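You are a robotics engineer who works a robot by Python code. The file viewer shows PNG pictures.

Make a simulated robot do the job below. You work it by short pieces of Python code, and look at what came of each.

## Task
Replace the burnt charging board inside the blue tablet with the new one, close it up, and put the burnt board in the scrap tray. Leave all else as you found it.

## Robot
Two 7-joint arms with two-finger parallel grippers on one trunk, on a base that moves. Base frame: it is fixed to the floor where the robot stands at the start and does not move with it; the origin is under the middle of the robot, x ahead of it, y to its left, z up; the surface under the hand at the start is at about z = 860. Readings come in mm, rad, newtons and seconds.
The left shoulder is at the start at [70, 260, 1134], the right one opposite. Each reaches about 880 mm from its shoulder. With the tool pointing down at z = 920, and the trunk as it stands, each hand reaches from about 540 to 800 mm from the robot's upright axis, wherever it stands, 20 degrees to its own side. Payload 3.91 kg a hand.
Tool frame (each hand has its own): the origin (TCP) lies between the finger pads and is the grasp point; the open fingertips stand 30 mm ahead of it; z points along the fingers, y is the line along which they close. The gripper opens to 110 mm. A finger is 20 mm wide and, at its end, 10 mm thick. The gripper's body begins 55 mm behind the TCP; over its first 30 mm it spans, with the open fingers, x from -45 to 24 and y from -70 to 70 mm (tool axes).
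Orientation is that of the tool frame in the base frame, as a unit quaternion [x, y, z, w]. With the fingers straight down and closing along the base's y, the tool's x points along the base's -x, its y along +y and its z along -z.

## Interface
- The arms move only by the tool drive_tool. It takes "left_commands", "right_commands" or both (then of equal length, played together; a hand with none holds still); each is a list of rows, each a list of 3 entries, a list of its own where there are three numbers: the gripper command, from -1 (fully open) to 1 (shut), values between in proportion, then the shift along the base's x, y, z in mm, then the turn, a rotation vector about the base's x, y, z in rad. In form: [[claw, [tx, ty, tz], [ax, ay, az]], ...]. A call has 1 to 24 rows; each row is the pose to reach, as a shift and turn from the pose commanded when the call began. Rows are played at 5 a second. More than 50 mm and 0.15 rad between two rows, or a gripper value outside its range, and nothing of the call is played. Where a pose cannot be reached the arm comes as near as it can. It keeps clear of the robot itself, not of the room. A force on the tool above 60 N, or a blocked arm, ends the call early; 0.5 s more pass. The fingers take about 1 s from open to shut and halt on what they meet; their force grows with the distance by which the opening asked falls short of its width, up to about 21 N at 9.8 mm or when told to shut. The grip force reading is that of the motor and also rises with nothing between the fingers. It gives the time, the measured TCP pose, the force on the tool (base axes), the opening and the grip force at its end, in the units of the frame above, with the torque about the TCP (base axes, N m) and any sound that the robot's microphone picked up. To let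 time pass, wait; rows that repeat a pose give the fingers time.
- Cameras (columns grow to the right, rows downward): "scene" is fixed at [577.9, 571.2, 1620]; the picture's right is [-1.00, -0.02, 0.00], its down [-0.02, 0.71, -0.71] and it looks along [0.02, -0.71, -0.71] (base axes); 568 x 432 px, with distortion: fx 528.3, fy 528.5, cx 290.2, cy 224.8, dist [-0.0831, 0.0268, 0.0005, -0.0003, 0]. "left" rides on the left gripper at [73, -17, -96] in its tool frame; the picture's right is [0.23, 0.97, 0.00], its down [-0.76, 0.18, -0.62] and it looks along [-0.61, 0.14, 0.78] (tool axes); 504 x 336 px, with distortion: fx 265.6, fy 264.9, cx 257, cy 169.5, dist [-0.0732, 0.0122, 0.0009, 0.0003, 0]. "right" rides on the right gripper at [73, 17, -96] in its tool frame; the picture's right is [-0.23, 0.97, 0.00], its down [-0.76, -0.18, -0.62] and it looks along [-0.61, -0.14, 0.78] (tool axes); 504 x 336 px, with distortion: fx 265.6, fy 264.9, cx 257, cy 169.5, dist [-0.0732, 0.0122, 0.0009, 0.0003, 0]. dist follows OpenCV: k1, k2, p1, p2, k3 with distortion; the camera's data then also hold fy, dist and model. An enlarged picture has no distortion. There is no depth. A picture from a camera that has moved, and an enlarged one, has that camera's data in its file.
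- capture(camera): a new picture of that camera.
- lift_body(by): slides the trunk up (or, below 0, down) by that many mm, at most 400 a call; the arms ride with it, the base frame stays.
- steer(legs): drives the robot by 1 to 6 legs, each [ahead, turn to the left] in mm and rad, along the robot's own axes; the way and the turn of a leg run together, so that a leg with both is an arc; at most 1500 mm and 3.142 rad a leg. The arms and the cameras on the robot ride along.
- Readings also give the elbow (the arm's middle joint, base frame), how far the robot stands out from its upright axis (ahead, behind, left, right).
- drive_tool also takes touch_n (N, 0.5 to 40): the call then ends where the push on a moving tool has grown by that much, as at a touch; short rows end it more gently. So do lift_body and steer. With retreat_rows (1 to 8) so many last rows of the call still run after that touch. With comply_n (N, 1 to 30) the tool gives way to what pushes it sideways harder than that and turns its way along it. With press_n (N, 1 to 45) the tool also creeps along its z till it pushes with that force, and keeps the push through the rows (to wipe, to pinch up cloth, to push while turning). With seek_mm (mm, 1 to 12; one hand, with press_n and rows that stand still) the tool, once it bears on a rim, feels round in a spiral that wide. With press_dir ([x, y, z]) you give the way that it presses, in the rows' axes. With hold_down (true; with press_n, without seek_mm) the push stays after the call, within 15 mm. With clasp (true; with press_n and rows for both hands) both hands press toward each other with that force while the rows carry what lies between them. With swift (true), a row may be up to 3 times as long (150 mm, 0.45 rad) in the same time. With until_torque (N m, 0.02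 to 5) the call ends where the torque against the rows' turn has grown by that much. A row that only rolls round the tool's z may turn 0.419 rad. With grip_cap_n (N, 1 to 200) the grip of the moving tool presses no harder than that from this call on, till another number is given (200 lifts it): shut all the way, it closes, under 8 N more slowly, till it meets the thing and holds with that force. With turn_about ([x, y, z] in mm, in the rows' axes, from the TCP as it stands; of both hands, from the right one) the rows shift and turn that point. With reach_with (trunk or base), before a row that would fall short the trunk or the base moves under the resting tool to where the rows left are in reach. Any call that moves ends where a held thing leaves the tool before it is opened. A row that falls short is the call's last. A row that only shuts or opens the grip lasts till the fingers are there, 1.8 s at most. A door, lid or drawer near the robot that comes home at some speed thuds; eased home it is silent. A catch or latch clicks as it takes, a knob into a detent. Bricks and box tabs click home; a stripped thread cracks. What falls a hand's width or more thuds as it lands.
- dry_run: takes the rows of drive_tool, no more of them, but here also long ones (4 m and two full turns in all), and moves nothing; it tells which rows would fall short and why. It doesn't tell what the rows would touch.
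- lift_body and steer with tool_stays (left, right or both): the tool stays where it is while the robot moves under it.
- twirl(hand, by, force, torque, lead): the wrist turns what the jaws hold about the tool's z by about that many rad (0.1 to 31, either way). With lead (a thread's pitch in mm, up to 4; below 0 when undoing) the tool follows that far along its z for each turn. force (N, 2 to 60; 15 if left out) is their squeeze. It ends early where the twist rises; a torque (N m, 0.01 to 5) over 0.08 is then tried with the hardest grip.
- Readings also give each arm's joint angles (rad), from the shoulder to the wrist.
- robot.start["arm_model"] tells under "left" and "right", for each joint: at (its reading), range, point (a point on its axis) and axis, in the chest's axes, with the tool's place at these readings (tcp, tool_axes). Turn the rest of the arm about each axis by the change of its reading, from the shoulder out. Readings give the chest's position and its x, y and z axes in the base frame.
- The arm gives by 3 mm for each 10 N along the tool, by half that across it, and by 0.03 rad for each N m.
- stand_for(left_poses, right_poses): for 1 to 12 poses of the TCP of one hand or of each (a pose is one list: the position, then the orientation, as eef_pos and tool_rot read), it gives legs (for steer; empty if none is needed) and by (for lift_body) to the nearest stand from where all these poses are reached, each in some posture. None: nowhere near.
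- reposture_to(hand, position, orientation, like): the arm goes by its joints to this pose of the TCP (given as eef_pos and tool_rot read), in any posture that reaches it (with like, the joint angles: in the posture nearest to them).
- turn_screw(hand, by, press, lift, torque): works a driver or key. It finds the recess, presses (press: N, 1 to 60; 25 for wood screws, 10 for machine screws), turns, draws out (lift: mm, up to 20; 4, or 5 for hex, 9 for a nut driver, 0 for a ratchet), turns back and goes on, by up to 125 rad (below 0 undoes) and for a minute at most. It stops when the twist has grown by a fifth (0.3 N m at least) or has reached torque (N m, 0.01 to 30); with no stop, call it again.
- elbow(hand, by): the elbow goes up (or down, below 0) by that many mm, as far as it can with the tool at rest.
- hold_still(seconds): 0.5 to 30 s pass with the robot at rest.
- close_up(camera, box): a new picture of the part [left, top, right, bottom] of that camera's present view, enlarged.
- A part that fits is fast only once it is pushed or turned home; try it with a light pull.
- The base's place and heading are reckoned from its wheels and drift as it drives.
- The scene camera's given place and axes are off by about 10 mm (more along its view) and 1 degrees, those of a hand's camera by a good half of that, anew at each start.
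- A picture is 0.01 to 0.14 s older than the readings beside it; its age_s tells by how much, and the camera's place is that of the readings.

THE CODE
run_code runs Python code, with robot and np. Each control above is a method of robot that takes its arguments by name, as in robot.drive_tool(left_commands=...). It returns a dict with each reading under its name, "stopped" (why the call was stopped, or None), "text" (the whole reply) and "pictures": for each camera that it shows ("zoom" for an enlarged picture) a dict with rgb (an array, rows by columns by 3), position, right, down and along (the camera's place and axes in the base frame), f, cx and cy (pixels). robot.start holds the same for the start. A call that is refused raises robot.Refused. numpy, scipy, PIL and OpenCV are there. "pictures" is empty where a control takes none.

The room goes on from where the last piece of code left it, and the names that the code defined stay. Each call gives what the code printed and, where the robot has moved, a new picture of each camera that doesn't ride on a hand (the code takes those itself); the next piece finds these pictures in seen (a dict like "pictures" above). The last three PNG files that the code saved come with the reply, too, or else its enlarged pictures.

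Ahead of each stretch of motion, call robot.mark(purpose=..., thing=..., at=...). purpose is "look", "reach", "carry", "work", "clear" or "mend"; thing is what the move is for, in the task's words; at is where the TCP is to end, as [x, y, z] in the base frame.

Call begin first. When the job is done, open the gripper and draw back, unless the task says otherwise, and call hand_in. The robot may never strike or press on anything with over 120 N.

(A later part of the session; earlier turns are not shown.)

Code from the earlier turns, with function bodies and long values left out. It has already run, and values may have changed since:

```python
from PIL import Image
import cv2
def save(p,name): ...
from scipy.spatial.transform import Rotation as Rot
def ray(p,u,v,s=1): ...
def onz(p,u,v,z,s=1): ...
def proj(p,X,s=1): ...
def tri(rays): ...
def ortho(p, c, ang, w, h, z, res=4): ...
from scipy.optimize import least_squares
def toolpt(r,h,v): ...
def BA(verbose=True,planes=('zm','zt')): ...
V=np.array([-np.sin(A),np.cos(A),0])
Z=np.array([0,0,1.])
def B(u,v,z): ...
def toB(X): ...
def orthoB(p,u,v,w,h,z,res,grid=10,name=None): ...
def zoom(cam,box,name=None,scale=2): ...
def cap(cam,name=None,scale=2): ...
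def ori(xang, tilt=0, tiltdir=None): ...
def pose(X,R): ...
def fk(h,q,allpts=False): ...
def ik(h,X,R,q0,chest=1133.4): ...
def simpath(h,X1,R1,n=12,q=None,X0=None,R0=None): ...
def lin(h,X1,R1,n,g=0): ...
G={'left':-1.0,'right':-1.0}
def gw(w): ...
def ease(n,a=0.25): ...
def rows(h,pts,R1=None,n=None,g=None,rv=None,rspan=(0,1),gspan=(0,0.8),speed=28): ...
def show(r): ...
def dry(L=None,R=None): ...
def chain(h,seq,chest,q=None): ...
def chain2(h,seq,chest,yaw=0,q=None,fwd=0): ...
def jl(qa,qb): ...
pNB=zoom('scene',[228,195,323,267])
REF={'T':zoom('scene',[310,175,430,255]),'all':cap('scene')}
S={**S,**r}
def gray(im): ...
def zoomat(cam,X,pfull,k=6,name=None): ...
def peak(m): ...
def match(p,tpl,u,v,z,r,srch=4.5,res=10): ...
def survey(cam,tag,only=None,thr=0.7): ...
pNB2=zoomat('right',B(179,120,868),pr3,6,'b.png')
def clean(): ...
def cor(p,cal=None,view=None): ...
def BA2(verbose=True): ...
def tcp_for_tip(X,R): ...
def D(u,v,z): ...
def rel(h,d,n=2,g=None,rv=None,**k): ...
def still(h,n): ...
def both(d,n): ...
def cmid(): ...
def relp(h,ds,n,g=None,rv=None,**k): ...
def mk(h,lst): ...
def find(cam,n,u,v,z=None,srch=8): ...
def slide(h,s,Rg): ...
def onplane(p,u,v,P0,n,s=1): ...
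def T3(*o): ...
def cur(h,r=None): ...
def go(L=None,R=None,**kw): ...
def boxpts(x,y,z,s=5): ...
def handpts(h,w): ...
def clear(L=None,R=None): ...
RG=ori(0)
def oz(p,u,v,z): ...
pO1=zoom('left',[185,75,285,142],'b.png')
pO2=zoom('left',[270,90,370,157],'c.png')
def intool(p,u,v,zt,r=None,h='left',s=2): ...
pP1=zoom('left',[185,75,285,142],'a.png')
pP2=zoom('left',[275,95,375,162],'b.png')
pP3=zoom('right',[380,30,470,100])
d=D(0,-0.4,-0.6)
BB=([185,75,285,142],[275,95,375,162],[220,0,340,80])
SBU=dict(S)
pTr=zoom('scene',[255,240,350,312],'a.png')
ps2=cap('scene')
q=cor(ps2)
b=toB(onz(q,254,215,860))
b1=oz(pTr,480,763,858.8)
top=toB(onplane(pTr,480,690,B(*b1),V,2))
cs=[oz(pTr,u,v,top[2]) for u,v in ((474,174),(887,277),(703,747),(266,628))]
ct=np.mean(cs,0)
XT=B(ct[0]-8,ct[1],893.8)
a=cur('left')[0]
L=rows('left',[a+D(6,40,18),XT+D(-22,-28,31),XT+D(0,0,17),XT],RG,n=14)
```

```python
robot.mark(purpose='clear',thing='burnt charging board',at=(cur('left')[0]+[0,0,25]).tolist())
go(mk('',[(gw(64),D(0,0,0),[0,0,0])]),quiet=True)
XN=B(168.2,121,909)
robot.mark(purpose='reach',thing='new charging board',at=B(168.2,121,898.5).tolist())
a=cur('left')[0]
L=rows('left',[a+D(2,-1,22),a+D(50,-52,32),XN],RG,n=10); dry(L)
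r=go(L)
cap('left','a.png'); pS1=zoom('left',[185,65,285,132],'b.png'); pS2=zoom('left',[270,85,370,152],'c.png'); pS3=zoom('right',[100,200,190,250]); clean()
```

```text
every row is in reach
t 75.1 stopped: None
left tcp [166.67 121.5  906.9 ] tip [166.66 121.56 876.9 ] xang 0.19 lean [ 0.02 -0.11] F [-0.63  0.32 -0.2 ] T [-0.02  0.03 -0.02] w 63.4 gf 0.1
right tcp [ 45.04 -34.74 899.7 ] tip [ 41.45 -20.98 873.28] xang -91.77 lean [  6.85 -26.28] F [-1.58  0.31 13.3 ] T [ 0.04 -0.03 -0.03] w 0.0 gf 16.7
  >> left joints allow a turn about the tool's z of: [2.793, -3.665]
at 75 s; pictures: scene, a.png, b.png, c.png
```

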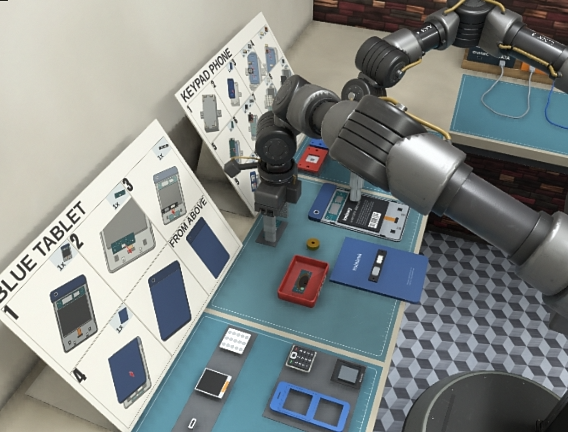

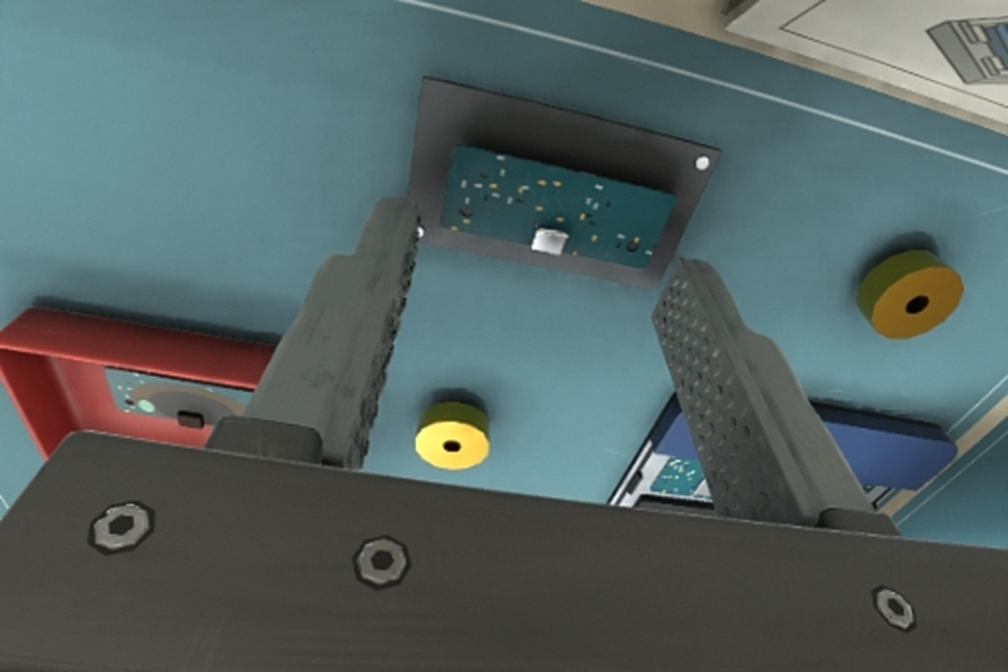

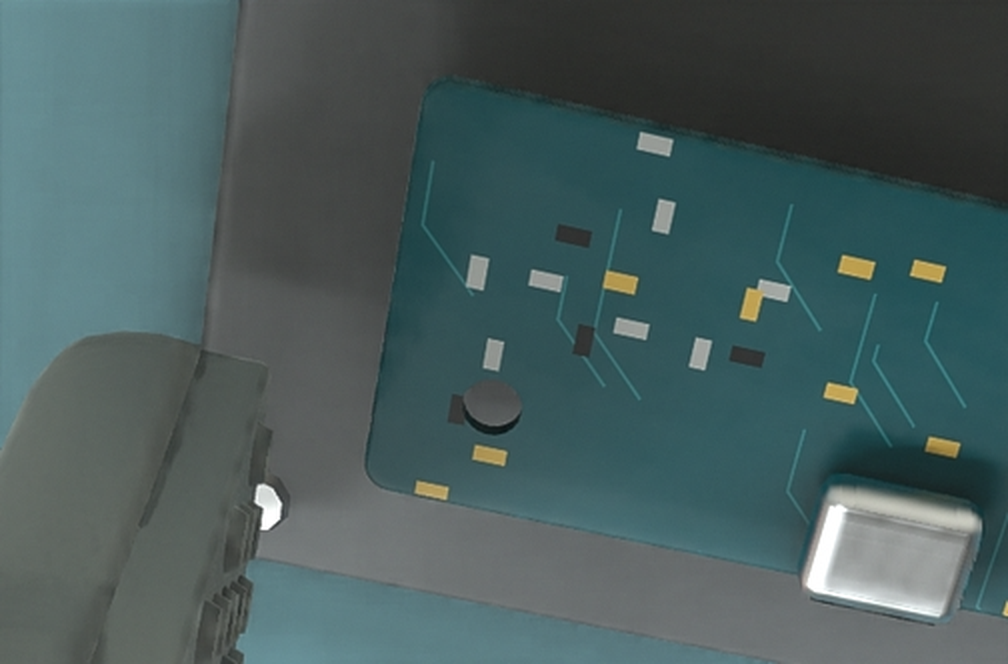

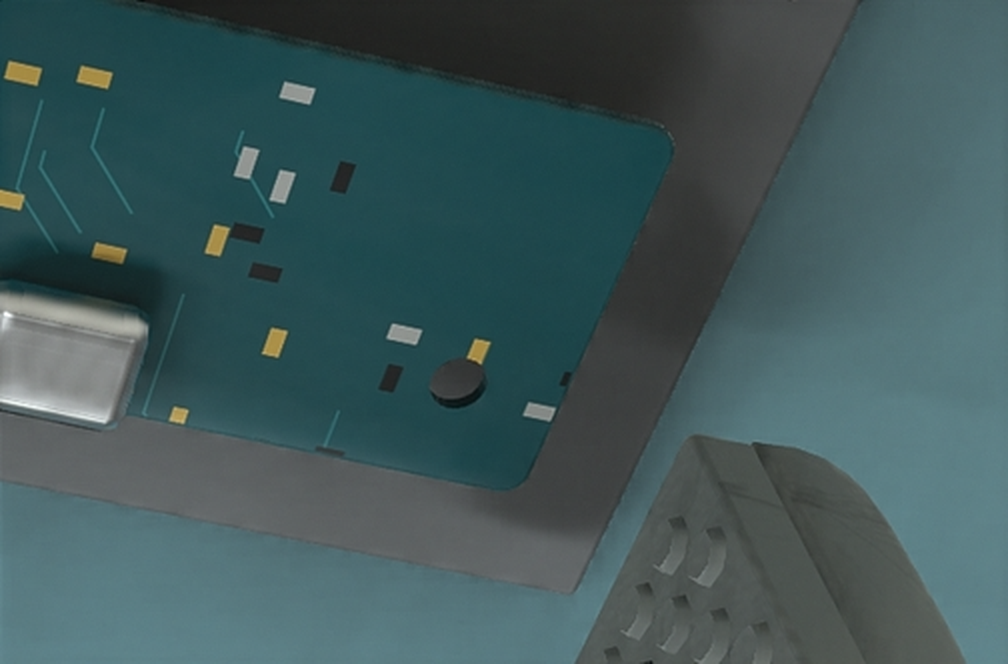

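```python
def blob(p,u,v,r=13):
    # centroid of a bright mark near (u,v) given in 2x pixels; returns 2x pixels
    g=p['rgb'][:,:,0].astype(np.float32); x,y=int(round(u/2)),int(round(v/2))
    y0,x0=max(0,y-r),max(0,x-r); w=g[y0:y+r+1,x0:x+r+1]; hi=np.median(g[y-1:y+2,x-1:x+2]); lo=np.percentile(w,30)
    m=(w>(lo+0.6*(hi-lo))).astype(np.uint8); n,lab=cv2.connectedComponents(m,connectivity=4); k=lab[y-y0,x-x0]
    yy,xx=np.nonzero(lab==k); c=np.array([xx.mean()+x0,yy.mean()+y0]); c=(c+0.5)*2-0.5
    return c if k and np.linalg.norm(c-[u,v])<12 and len(xx)<260 else None
def toolcam(p,r,h='left'):
    X,R=cur(h,r); q=cor(p); q['position']=R.inv().apply(q['position']-X)
    for k in ('right','down','along'): q[k]=R.inv().apply(q[k])
    return q
TC0=toolcam(pS1,S)
def tc(p):
    q=dict(p); q.update({k:TC0[k] for k in ('position','right','down','along')}); return q
print(toolcam(REF['brd_up'][0],SBU)['position'],TC0['position'],toolcam(REF['brd_up'][0],SBU)['along']*100,TC0['along']*100)
fo=[(0,640,139),(0,650,214),(0,453,271),(0,470,355),(0,466,458),(0,406,493),(1,255,95),(1,504,419)]
MB=np.array([onz(tc(REF['brd_up'][i]),*(blob(REF['brd_up'][i],u,v) if blob(REF['brd_up'][i],u,v) is not None else (u,v)),27.95,2) for i,u,v in fo]); 
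HB=np.array([onz(tc(REF['brd_up'][0]),469,408,27.95,2),onz(tc(REF['brd_up'][1]),421,390,27.95,2)]); CB=HB.mean(0); print(MB,HB,CB)
def fit(obs,M,c,dof=4,x0=None):
    def f(x):
        R=Rot.from_rotvec([x[4],x[5],x[3]] if dof==6 else [0,0,x[3]]); out=[]
        for (p,uv),m in zip(obs,M):
            if uv is not None: out.append(proj(tc(p),R.apply(m-c)+c+x[:3],2)[0]-uv)
        return np.concatenate(out)
    s=least_squares(f,np.zeros(dof) if x0 is None else x0,loss='soft_l1'); print('shift',s.x[:3],'rot deg',np.degrees(s.x[3:]),'rms px %.2f'%np.sqrt(np.mean(s.fun**2)),'n',len(s.fun)//2); return s.x
P2=(pS1,pS2)
ob=[(P2[i],blob(P2[i],u,v)) for i,u,v in [(0,654,144),(0,663,216),(0,477,273),(0,493,354),(0,489,455),(0,431,490),(1,297,93),(1,539,411)]]
x=fit(ob,MB,CB); fit(ob,MB,CB,6)
P2=(pO1,pO2); ob=[(P2[i],blob(P2[i],u,v)) for i,u,v in [(0,639,11),(0,648,82),(0,466,136),(0,482,217),(0,477,316),(0,421,351),(1,266,9),(1,502,323)]]; ob[0]=(pO1,None); ob[6]=(pO2,None); fit(ob,MB,CB)
P2=(pP1,pP2); ob=[(P2[i],blob(P2[i],u,v)) for i,u,v in [(0,649,133),(0,658,207),(0,462,264),(0,479,348),(0,475,451),(0,414,486),(1,262,87),(1,511,412)]]; fit(ob,MB,CB);
```

```text
[ 66.73 -23.8  -84.77] [ 66.64 -23.31 -85.06] [-61.56  14.52  77.46] [-61.46  14.58  77.52]
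[[ 21.39 -16.02  27.95]
 [ 18.01 -14.88  27.95]
 [ 13.24 -23.27  27.95]
 [  9.16 -21.8   27.95]
 [  3.66 -21.06  27.95]
 [  1.02 -23.7   27.95]
 [ 19.57   8.49  27.95]
 [  5.27  26.95  27.95]] [[  6.35 -21.38  27.95]
 [  5.97  22.09  27.95]] [ 6.16  0.36 27.95]
shift [1.55 0.33 8.2 ] rot deg [-0.22] rms px 0.30 n 8
shift [1.5  0.34 8.27] rot deg [-0.29 -0.21 -0.2 ] rms px 0.15 n 8
shift [ 1.09 -0.54 13.16] rot deg [0.06] rms px 0.09 n 6
shift [0.26 0.34 0.39] rot deg [-0.] rms px 0.20 n 8
at 75 s; pictures: none, as the robot has not moved
```

```python
def boardfit(x0=np.zeros(4),names=(None,None),dof=4):
    P=[zoom('left',b,n) for b,n in zip(BB[:2],names)]; ob=[]
    def near(p,uv):
        g=cv2.GaussianBlur(p['rgb'][:,:,0].astype(np.float32),(0,0),2.5); x,y=int(uv[0]/2),int(uv[1]/2); r=12
        if not(r<=x<g.shape[1]-r and r<=y<g.shape[0]-r): return None
        w=g[y-r:y+r+1,x-r:x+r+1]; j,i=np.unravel_index(np.argmax(w),w.shape); return blob(p,2*(x-r+i),2*(y-r+j))
    for (i,_,_),m in zip(fo,MB): ob.append((P[i],near(P[i],proj(tc(P[i]),m+x0[:3],2)[0])))
    clean(); return fit(ob,MB,CB,dof),P
r=go(rel('left',D(1.2,-0.33,-7.9),3,rv=Z*0.004))
x,_=boardfit(names=('a.png','b.png'))
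```

```text
t 76.1 stopped: None
left tcp [167.97 122.35 899.9 ] tip [168.02 122.42 869.9 ] xang 0.19 lean [-0.09 -0.13] F [-0.19 -0.06 -0.3 ] T [-0.03  0.03  0.03] w 63.4 gf 0.0
right tcp [ 45.04 -34.74 899.7 ] tip [ 41.45 -20.98 873.28] xang -91.77 lean [  6.85 -26.28] F [-1.99 -1.3  12.3 ] T [ 0.07 -0.04  0.03] w 0.0 gf 16.1
  >> left joints allow a turn about the tool's z of: [2.793, -3.665]
shift [0.54 0.15 0.93] rot deg [-0.23] rms px 0.30 n 8
at 76 s; pictures: scene, a.png, b.png
```

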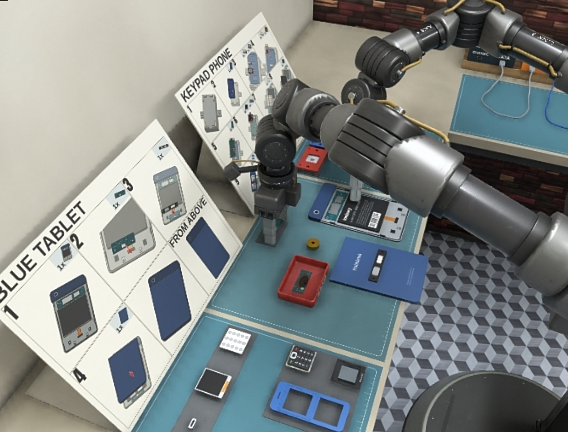

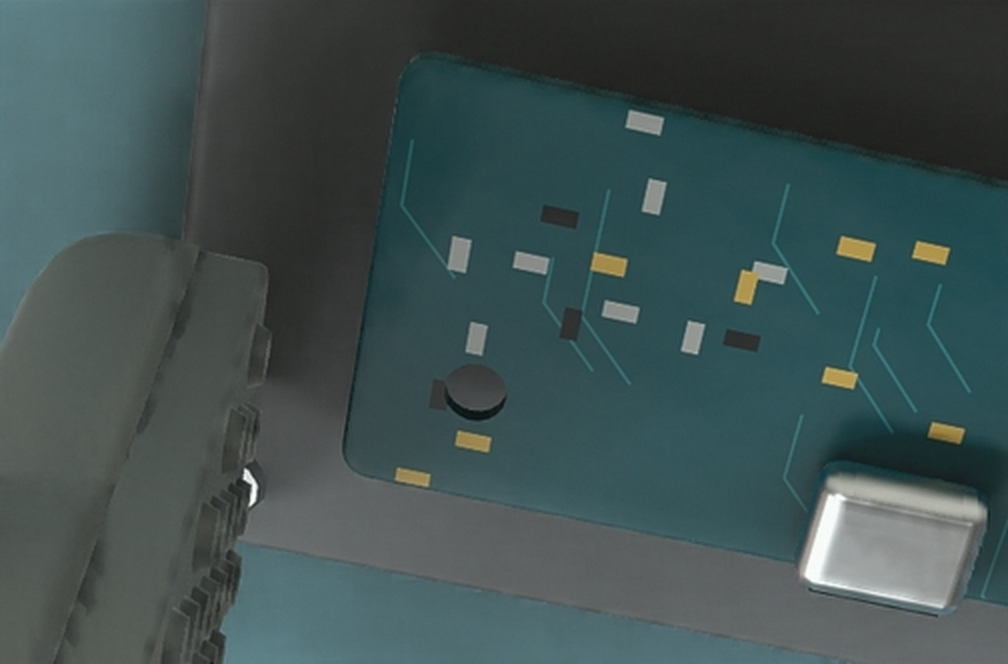

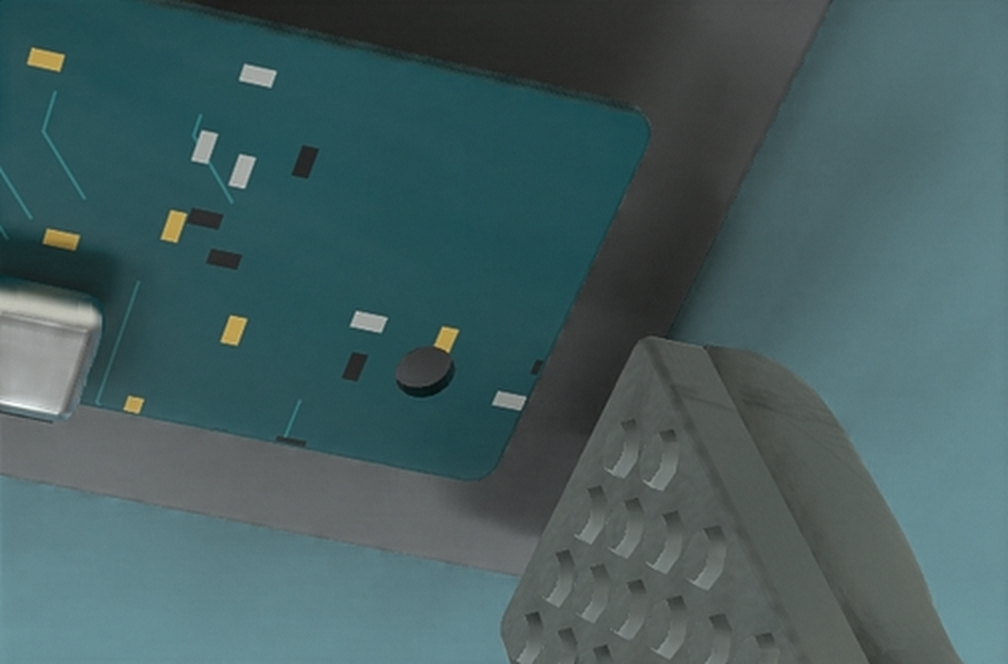

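```python
d=D(0.2,-0.15,-0.7)
r=go(mk('',[(gw(60),d,[0,0,0])]+[(gw(48),d,[0,0,0])]*3))
xin,_=boardfit(names=('a.png','b.png')); boardfit(dof=6);
```

```text
t 77.3 stopped: None
left tcp [169.11 121.78 899.7 ] tip [169.22 121.8  869.7 ] xang 0.54 lean [-0.23 -0.04] F [ 0.29 -0.85 -0.4 ] T [ 0.03 -0.02  0.02] w 55.5 gf 17.0
right tcp [ 45.04 -34.74 899.7 ] tip [ 41.45 -20.98 873.28] xang -91.77 lean [  6.85 -26.28] F [-1.39 -0.89 13.1 ] T [ 0.03 -0.03  0.02] w 0.0 gf 16.5
  >> left_mean force: [0.07, 0.11, 0.3]
  >> right_mean force: [-1.73, -0.99, 12.03]
  >> left joints allow a turn about the tool's z of: [2.793, -3.665]
shift [-0.18 -0.03  0.04] rot deg [0.12] rms px 0.43 n 8
shift [-0.24 -0.01  0.13] rot deg [ 0.01 -0.31 -0.23] rms px 0.09 n 8
at 77 s; pictures: scene, a.png, b.png
```

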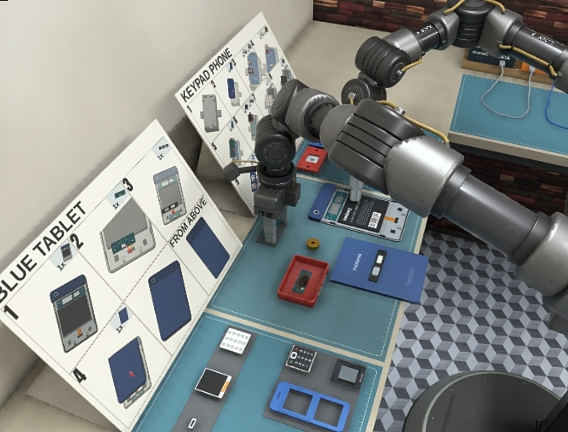

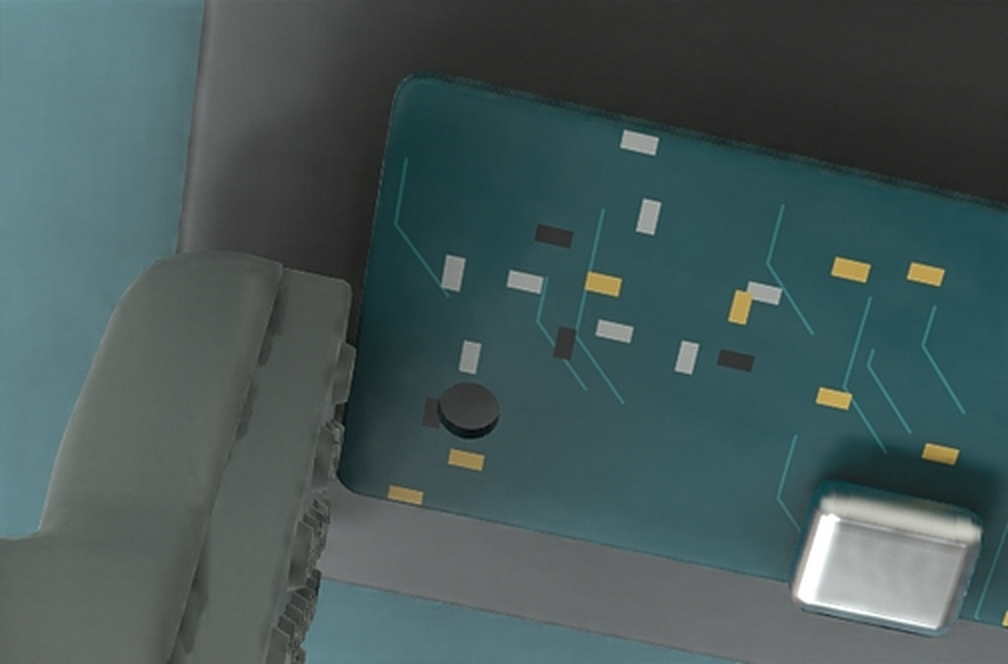

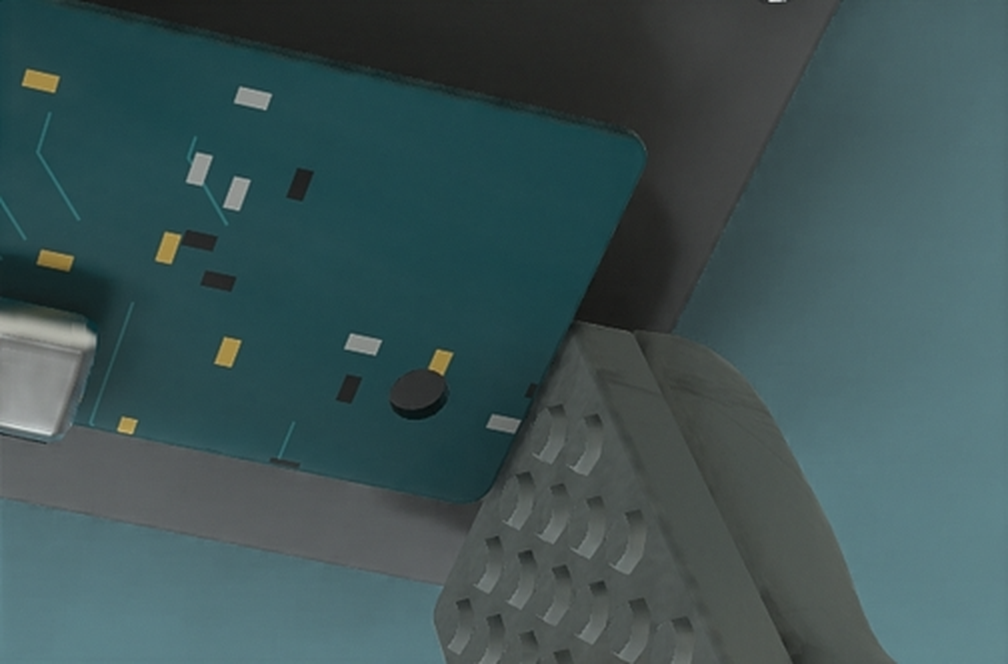

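```python
XB=B(-72.5,0.2,900.8)
robot.mark(purpose='carry',thing='new charging board',at=B(-72.3,0.2,893.7).tolist())
a=cur('left')[0]
L=rows('left',[a+D(-8,0,17),B(40,112,922),B(-55,62,919),XB+D(0,8,8),XB],ori(0.1),n=16); print(clear(L)); print([np.round(toB(a+r[1])-[0,0,30]).tolist() for r in L])
if min(clear(L))>15:
    r=go(L)
    xin,PB=boardfit(names=('a.png','b.png'),dof=6); zoom('right',[380,30,470,100],'c.png'); clean()
```

```text
[107, 107, 107, 104, 96, 93, 87, 77, 69, 58, 52, 44, 42, 33, 29, 28]
[[169.0, 122.0, 872.0], [167.0, 122.0, 880.0], [161.0, 122.0, 887.0], [144.0, 122.0, 889.0], [113.0, 122.0, 891.0], [77.0, 119.0, 892.0], [44.0, 113.0, 892.0], [15.0, 102.0, 892.0], [-14.0, 89.0, 891.0], [-39.0, 74.0, 890.0], [-57.0, 59.0, 889.0], [-68.0, 36.0, 886.0], [-72.0, 14.0, 881.0], [-73.0, 5.0, 877.0], [-73.0, 1.0, 872.0], [-73.0, 0.0, 871.0]]
t 80.9 stopped: None
left tcp [-74.24  -1.24 898.3 ] tip [-74.29  -1.31 868.3 ] xang 0.19 lean [0.09 0.13] F [0.57 0.19 0.6 ] T [-0.01  0.02 -0.03] w 55.5 gf 16.8
right tcp [ 45.04 -34.74 899.7 ] tip [ 41.45 -20.98 873.28] xang -91.77 lean [  6.85 -26.28] F [-1.45 -1.01 12.6 ] T [-0.01 -0.01  0.03] w 0.0 gf 16.3
  >> left joints allow a turn about the tool's z of: [3.491, -2.618]
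shift [-0.27 -0.02  0.17] rot deg [ 0.01 -0.32 -0.28] rms px 0.14 n 8
at 81 s; pictures: scene, a.png, b.png, c.png
```

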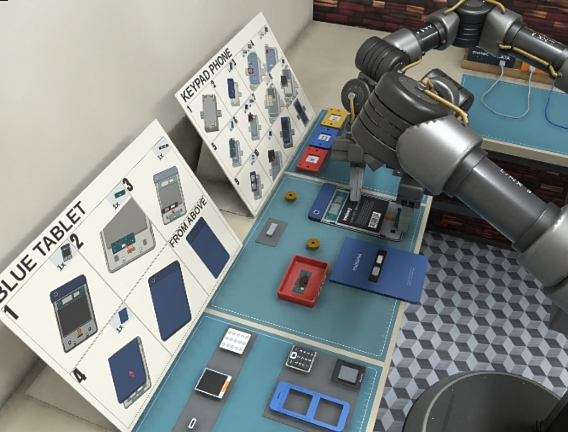

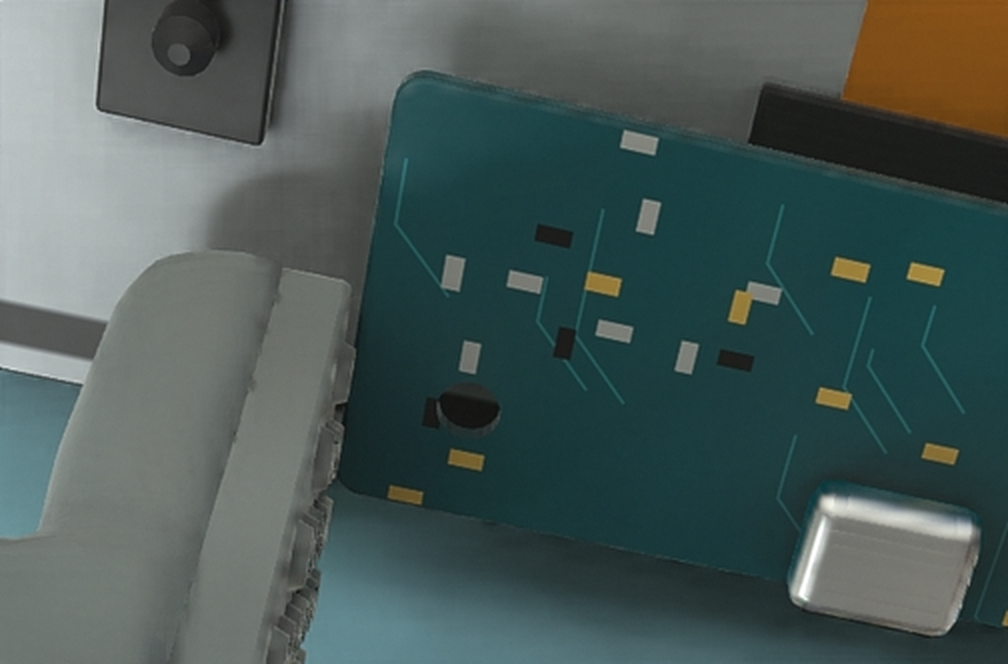

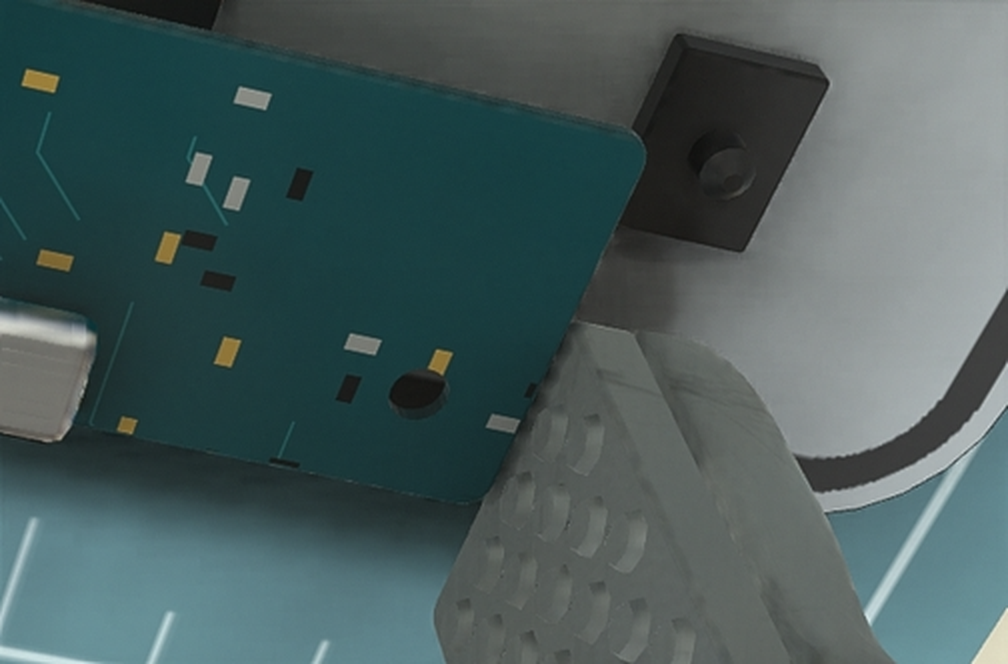

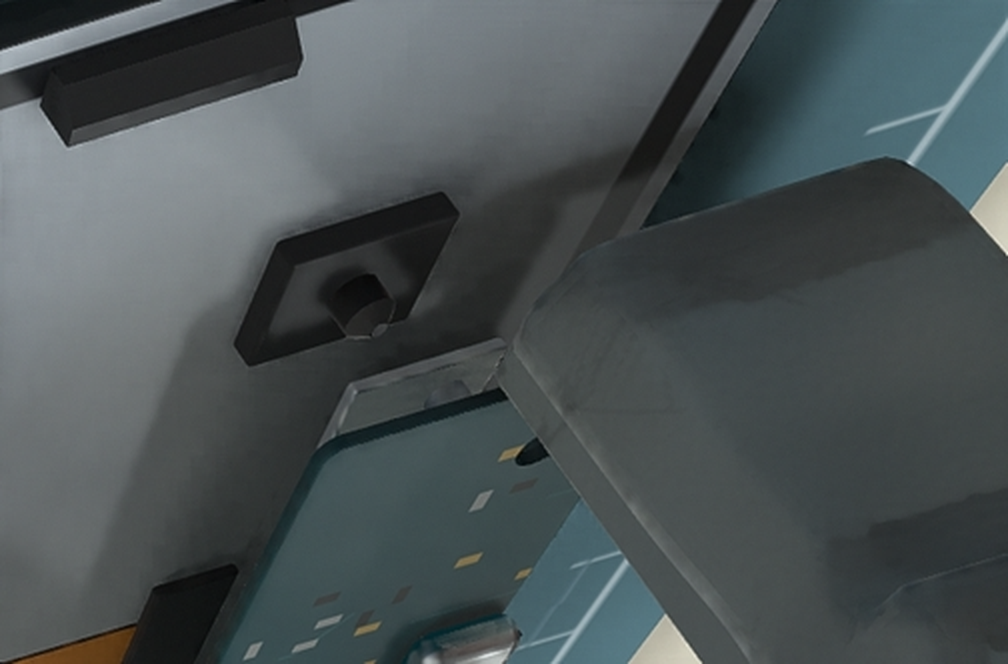

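```python
zp=27.95+0.39+0.15
MP=np.array([onz(tc(p),u,v,z,2) for p,u,v,z in [(pP1,124,190,zp),(pP1,294,225,zp),(pP1,211,135,zp-3.2),(pP2,807,336,zp),(pP2,898,165,zp),(pP2,741,114,zp+1.9),(pP2,797,270,zp-3.2)]])-[0.26,0.34,0.39]
xp=fit([(PB[0],(96,110)),(PB[0],(262,146)),(PB[0],(179,54)),(PB[1],(744,253)),(PB[1],(830,82)),(PB[1],(677,33)),(PB[1],(731,186))],MP,CB)
def orthoT(p,c,w,h,res=12):
    W,H=int(w*res),int(h*res); gu,gv=np.meshgrid((np.arange(W)-W/2)/res,(np.arange(H)-H/2)/res)
    X=np.array(c)+gu.reshape(-1,1)*[0,1,0]+gv.reshape(-1,1)*[-1,0,0]; uv=proj(tc(p),X).astype(np.float32)
    return cv2.remap(p['rgb'],uv[:,0].reshape(H,W),uv[:,1].reshape(H,W),cv2.INTER_CUBIC,borderMode=cv2.BORDER_REPLICATE)
def lg(im): return cv2.GaussianBlur(np.log(cv2.cvtColor(im,cv2.COLOR_RGB2GRAY).astype(np.float32)+15),(0,0),1.0)
def track(pref,Xref,p,Xg,r=1.6,s=2.0):
    t=lg(orthoT(pref,Xref,2*r,2*r)); im=lg(orthoT(p,Xg,2*(r+s),2*(r+s))); m=cv2.matchTemplate(im,t,cv2.TM_CCOEFF_NORMED); mx,x,y=peak(m)
    x0=im.shape[1]/2-t.shape[1]/2; X=np.array(Xg)+[-(y-x0)/12,(x-x0)/12,0]
    return proj(tc(p),X,2)[0] if mx>0.8 else None
def postfit(P,g):
    idx=[(0,0),(0,1),(1,3),(1,4),(1,5)]
    return fit([(P[i],track((pP1,pP2)[i],MP[k]+[0.26,0.34,0.39],P[i],MP[k]+g[:3])) for i,k in idx],MP[[k for _,k in idx]],CB)
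xp=postfit(PB,xp); print('to go',xp[:3]-xin[:3],np.degrees(xp[3]-xin[3]))
postfit(REF['brd_up'],np.array([0.5,0,8.5]));
```

```text
shift [ 1.41 -2.01  5.92] rot deg [-0.11] rms px 0.46 n 7
shift [ 2.38 -3.33  3.17] rot deg [-0.21] rms px 1.68 n 4
to go [ 2.64 -3.31  2.99] -0.22152326875611805
shift [0.01 0.21 8.64] rot deg [-0.06] rms px 0.58 n 5
at 81 s; pictures: none, as the robot has not moved
```

```python
q=cor(pP3); W=onz(q,180,610,865.6,2)
for d in (D(-1.68,-2.0,5.75),D(-2.64,-3.31,2.99)): print(proj(q,W+d,2))
for i,k in [(0,0),(0,1),(1,3),(1,4),(1,5)]: print(track((pP1,pP2)[i],MP[k]+[0.26,0.34,0.39],PB[i],MP[k]+[1.41,-2.01,5.92]))
```

```text
[[251.9  646.56]]
[[253.   599.26]]
[ 57.79 108.49]
None
[744.68 252.79]
[829.82  81.85]
[676.07  33.73]
at 81 s; pictures: none, as the robot has not moved
```

```python
r=go(rel('left',D(1.68,2.0,-2.2),2))
xin,PB=boardfit(names=('a.png','b.png'),dof=6); zoom('right',[380,30,470,100],'c.png'); clean()
```

```text
t 81.7 stopped: None
left tcp [-71.24   1.45 896.8 ] tip [-71.29   1.38 866.8 ] xang 0.19 lean [0.09 0.13] F [0.25 0.19 0.3 ] T [-0.02  0.    0.01] w 55.5 gf 16.8
right tcp [ 45.04 -34.74 899.7 ] tip [ 41.45 -20.98 873.28] xang -91.77 lean [  6.85 -26.28] F [-0.69 -1.71 11.7 ] T [ 0.04 -0.01 -0.02] w 0.0 gf 16.5
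  >> left joints allow a turn about the tool's z of: [3.491, -2.618]
shift [-0.26 -0.02  0.17] rot deg [ 0.02 -0.3  -0.24] rms px 0.12 n 8
at 82 s; pictures: scene, a.png, b.png, c.png
```

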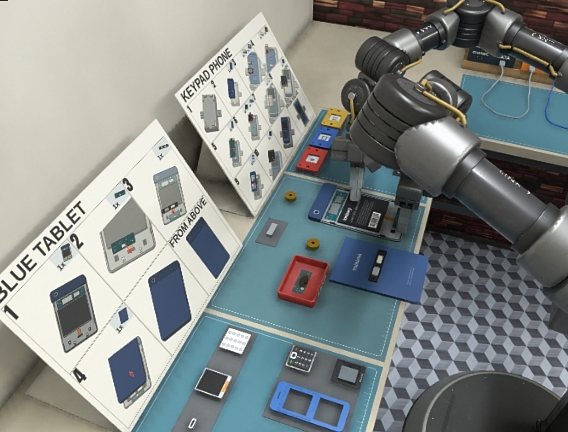

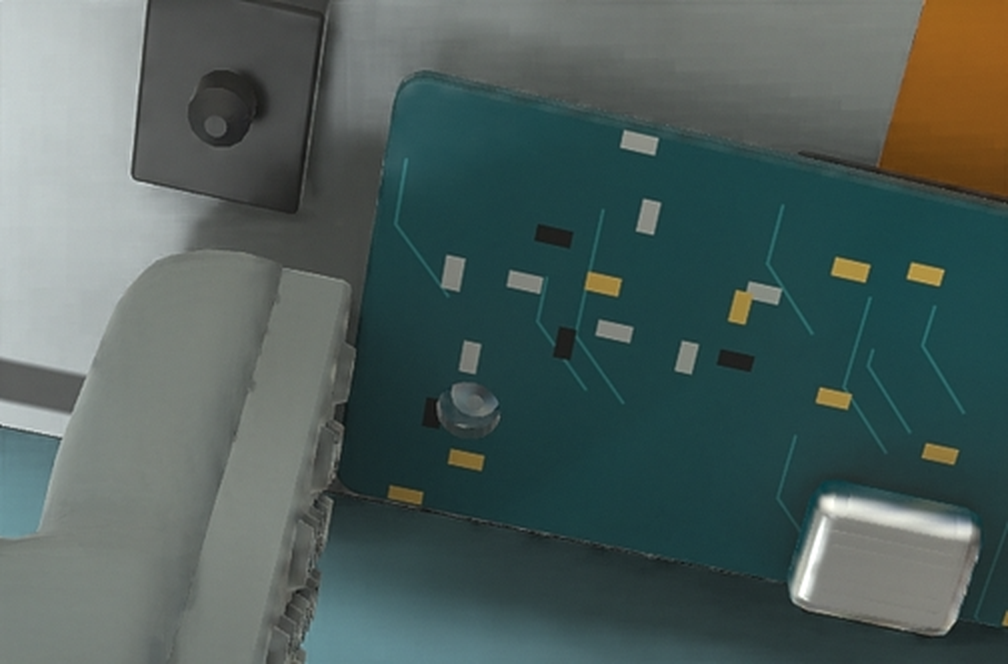

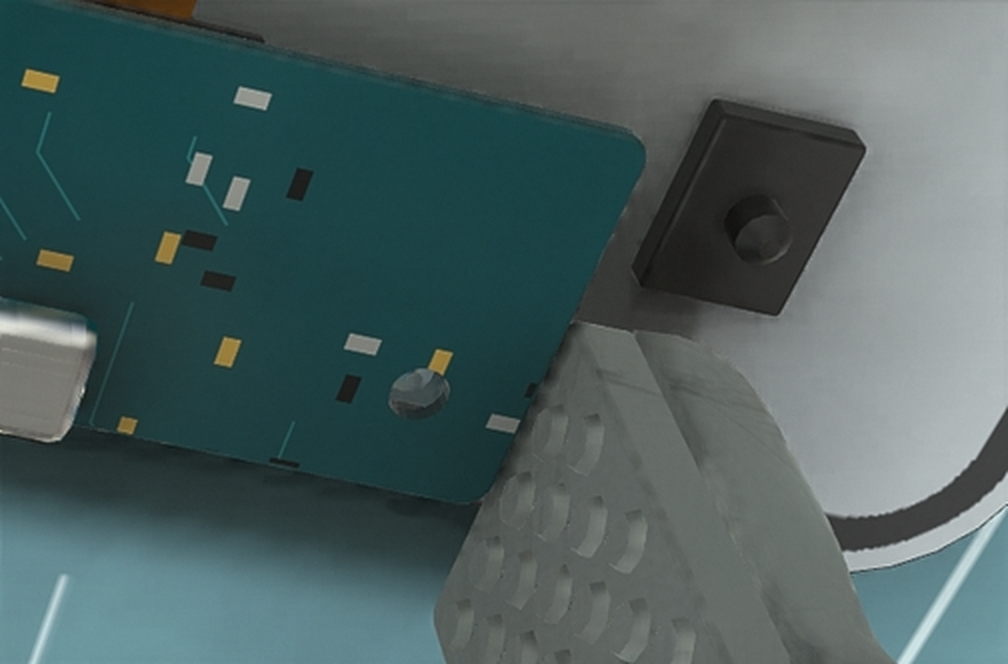

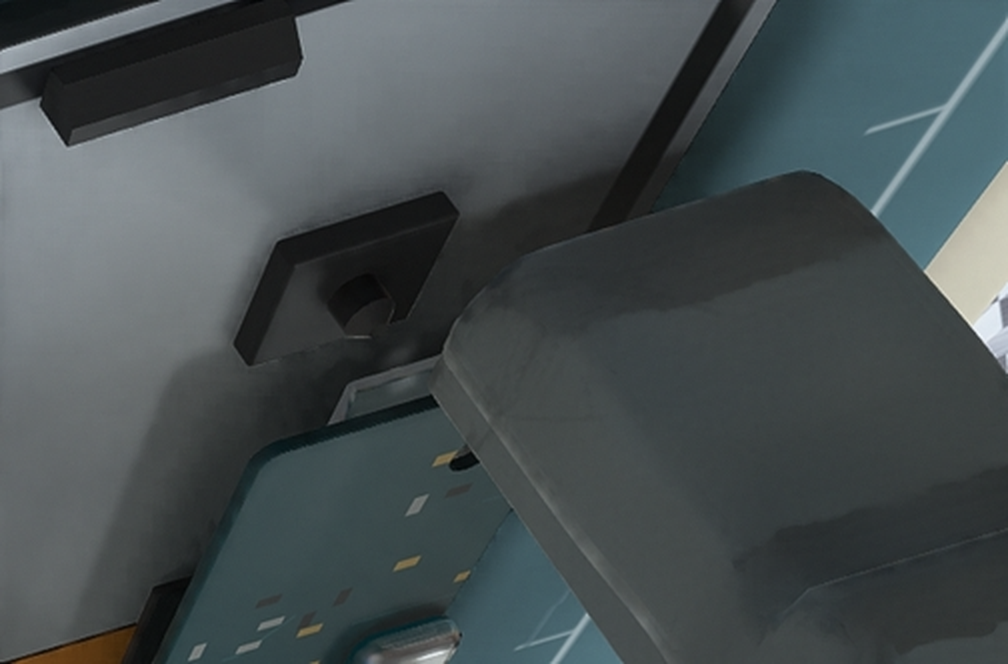

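```python
xp=fit([(PB[0],(131,180)),(PB[0],(297,214)),(PB[0],(215,126)),(PB[1],(779,316)),(PB[1],(867,148)),(PB[1],(712,98))],MP[[0,1,2,3,4,5]],CB)
e=xp[:3]-xin[:3]; print(e)
if np.linalg.norm(e[:2])<1.6:
    robot.mark(purpose='work',thing='new charging board',at=B(-72.3,0.4,893.5).tolist())
    lat=D(e[0],-e[1],0)*0.9; g=G['left']
    L=mk('',[(g,lat-Z*z,[0,0,0]) for z in (0.4,1.4,2.6,e[2]+0.2,e[2]+1.4,e[2]+2.4,e[2]+3.0)])
    r=go(L)
    xin2,PB=boardfit(names=('a.png','b.png'),dof=6); zoom('right',[380,30,470,100],'c.png'); clean()
```

```text
shift [-0.57  0.19  3.61] rot deg [-0.15] rms px 0.40 n 6
[-0.31  0.2   3.45]
t 83.3 stopped: None
left tcp [-71.93   0.37 893.2 ] tip [-71.92   0.31 863.2 ] xang 0.19 lean [-0.02  0.11] F [ 0.63 -0.32  4.  ] T [ 0.05 -0.02  0.01] w 55.5 gf 17.1
right tcp [ 45.01 -34.65 899.7 ] tip [ 41.46 -20.93 873.26] xang -91.63 lean [  6.78 -26.21] F [-1.33 -1.08 12.4 ] T [ 0.02 -0.05  0.02] w 0.0 gf 16.2
  >> left joints allow a turn about the tool's z of: [3.491, -2.618]
  >> heard: snap
shift [-0.24 -0.    0.1 ] rot deg [-0.01  0.09 -0.05] rms px 0.14 n 8
at 83 s; pictures: scene, a.png, b.png, c.png
```

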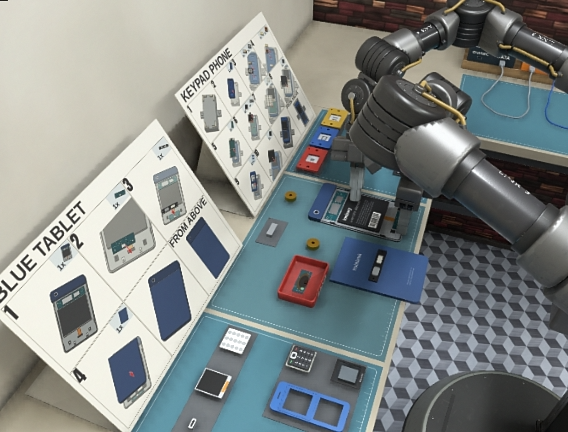

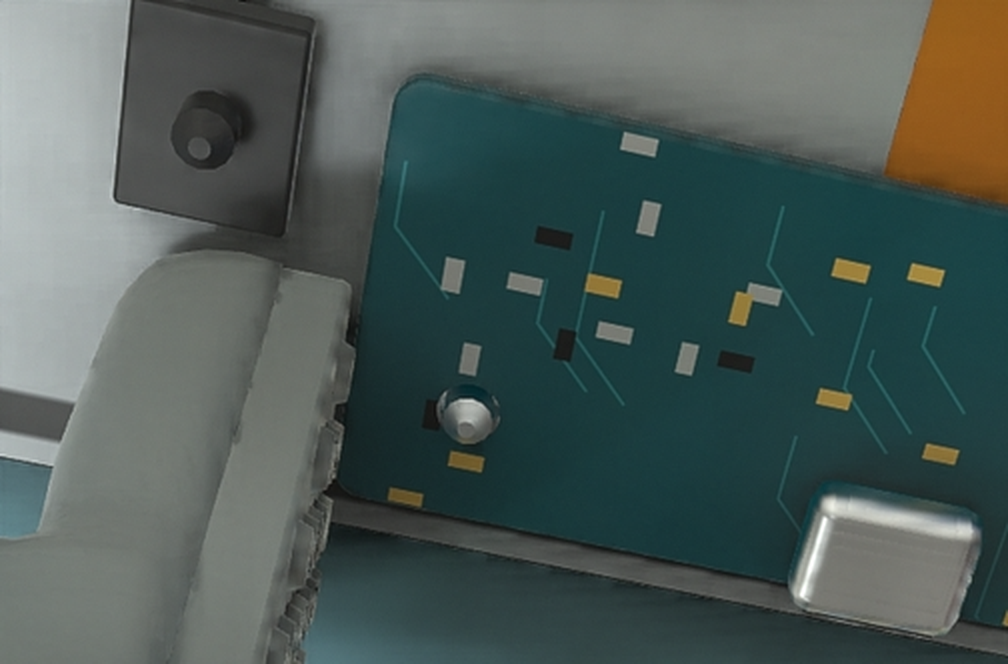

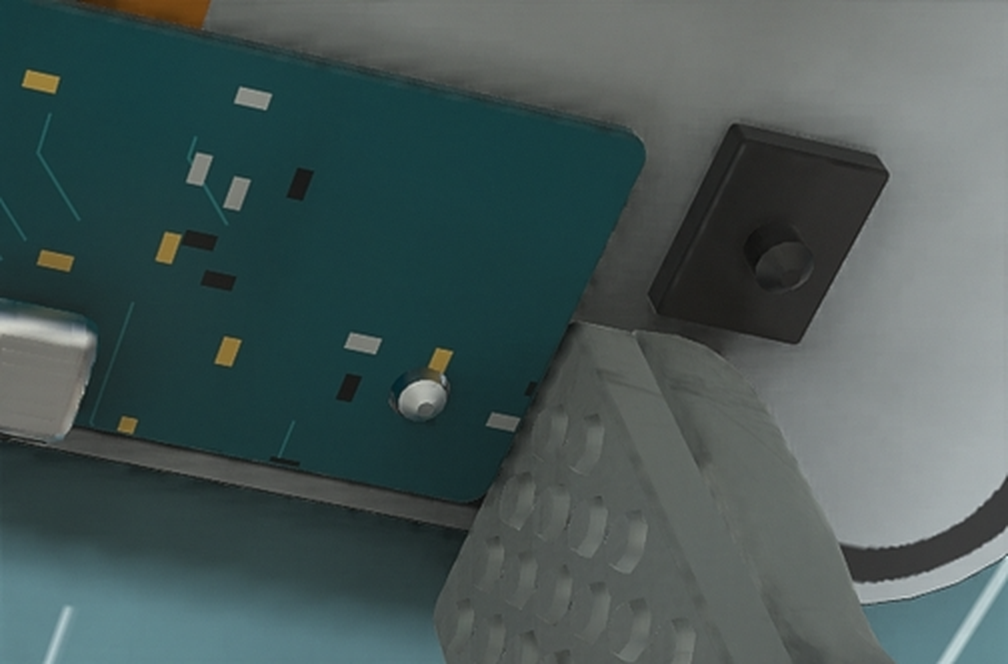

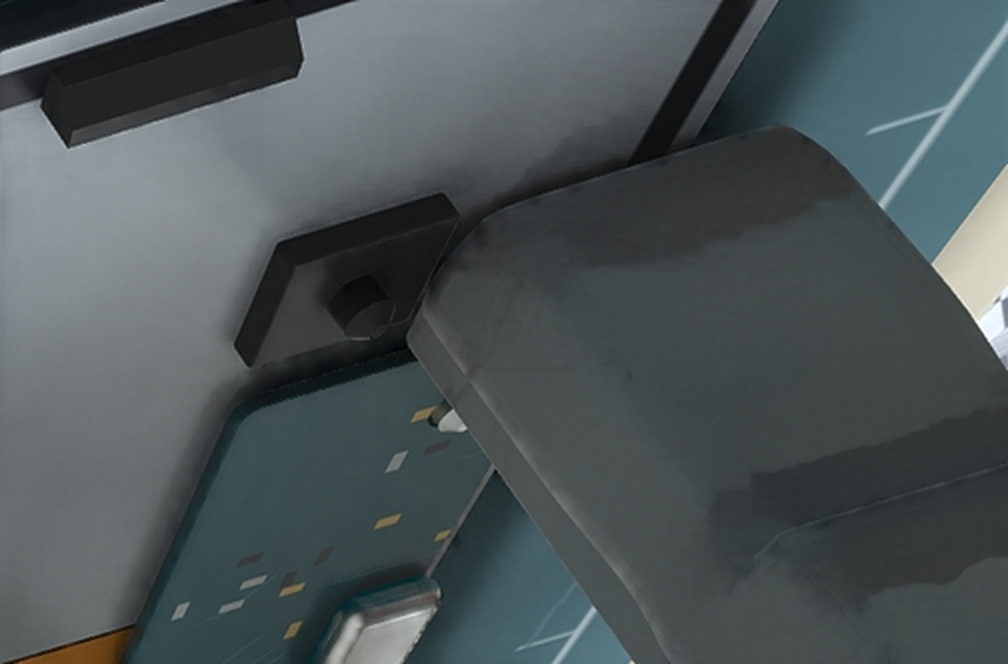

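```python
g=G['left']
r=go(mk('',[(g,Z*z,[0,0,0]) for z in (1.8,3.0,3.7,3.7,3.7)]))
_,PB=boardfit(names=('a.png',None),dof=6); zoom('right',[380,30,470,100],'c.png'); clean()
```

```text
t 84.4 stopped: None
left tcp [-71.52   0.4  895.3 ] tip [-71.57   0.34 865.3 ] xang 0.19 lean [0.09 0.13] F [-0.82 -1.65 -1.2 ] T [ 0.    0.   -0.02] w 55.5 gf 16.8
right tcp [ 45.04 -34.74 899.7 ] tip [ 41.51 -21.02 873.26] xang -91.81 lean [  6.74 -26.21] F [-1.58 -0.95 12.  ] T [ 0.06 -0.06  0.02] w 0.0 gf 16.2
  >> left_mean force: [-0.52, -1.06, -1.11]
  >> right_mean force: [-0.88, -0.41, 12.47]
  >> left joints allow a turn about the tool's z of: [3.491, -2.618]
shift [-0.31 -0.    1.23] rot deg [-0.05  0.19 -0.05] rms px 0.14 n 8
at 84 s; pictures: scene, a.png, c.png
```

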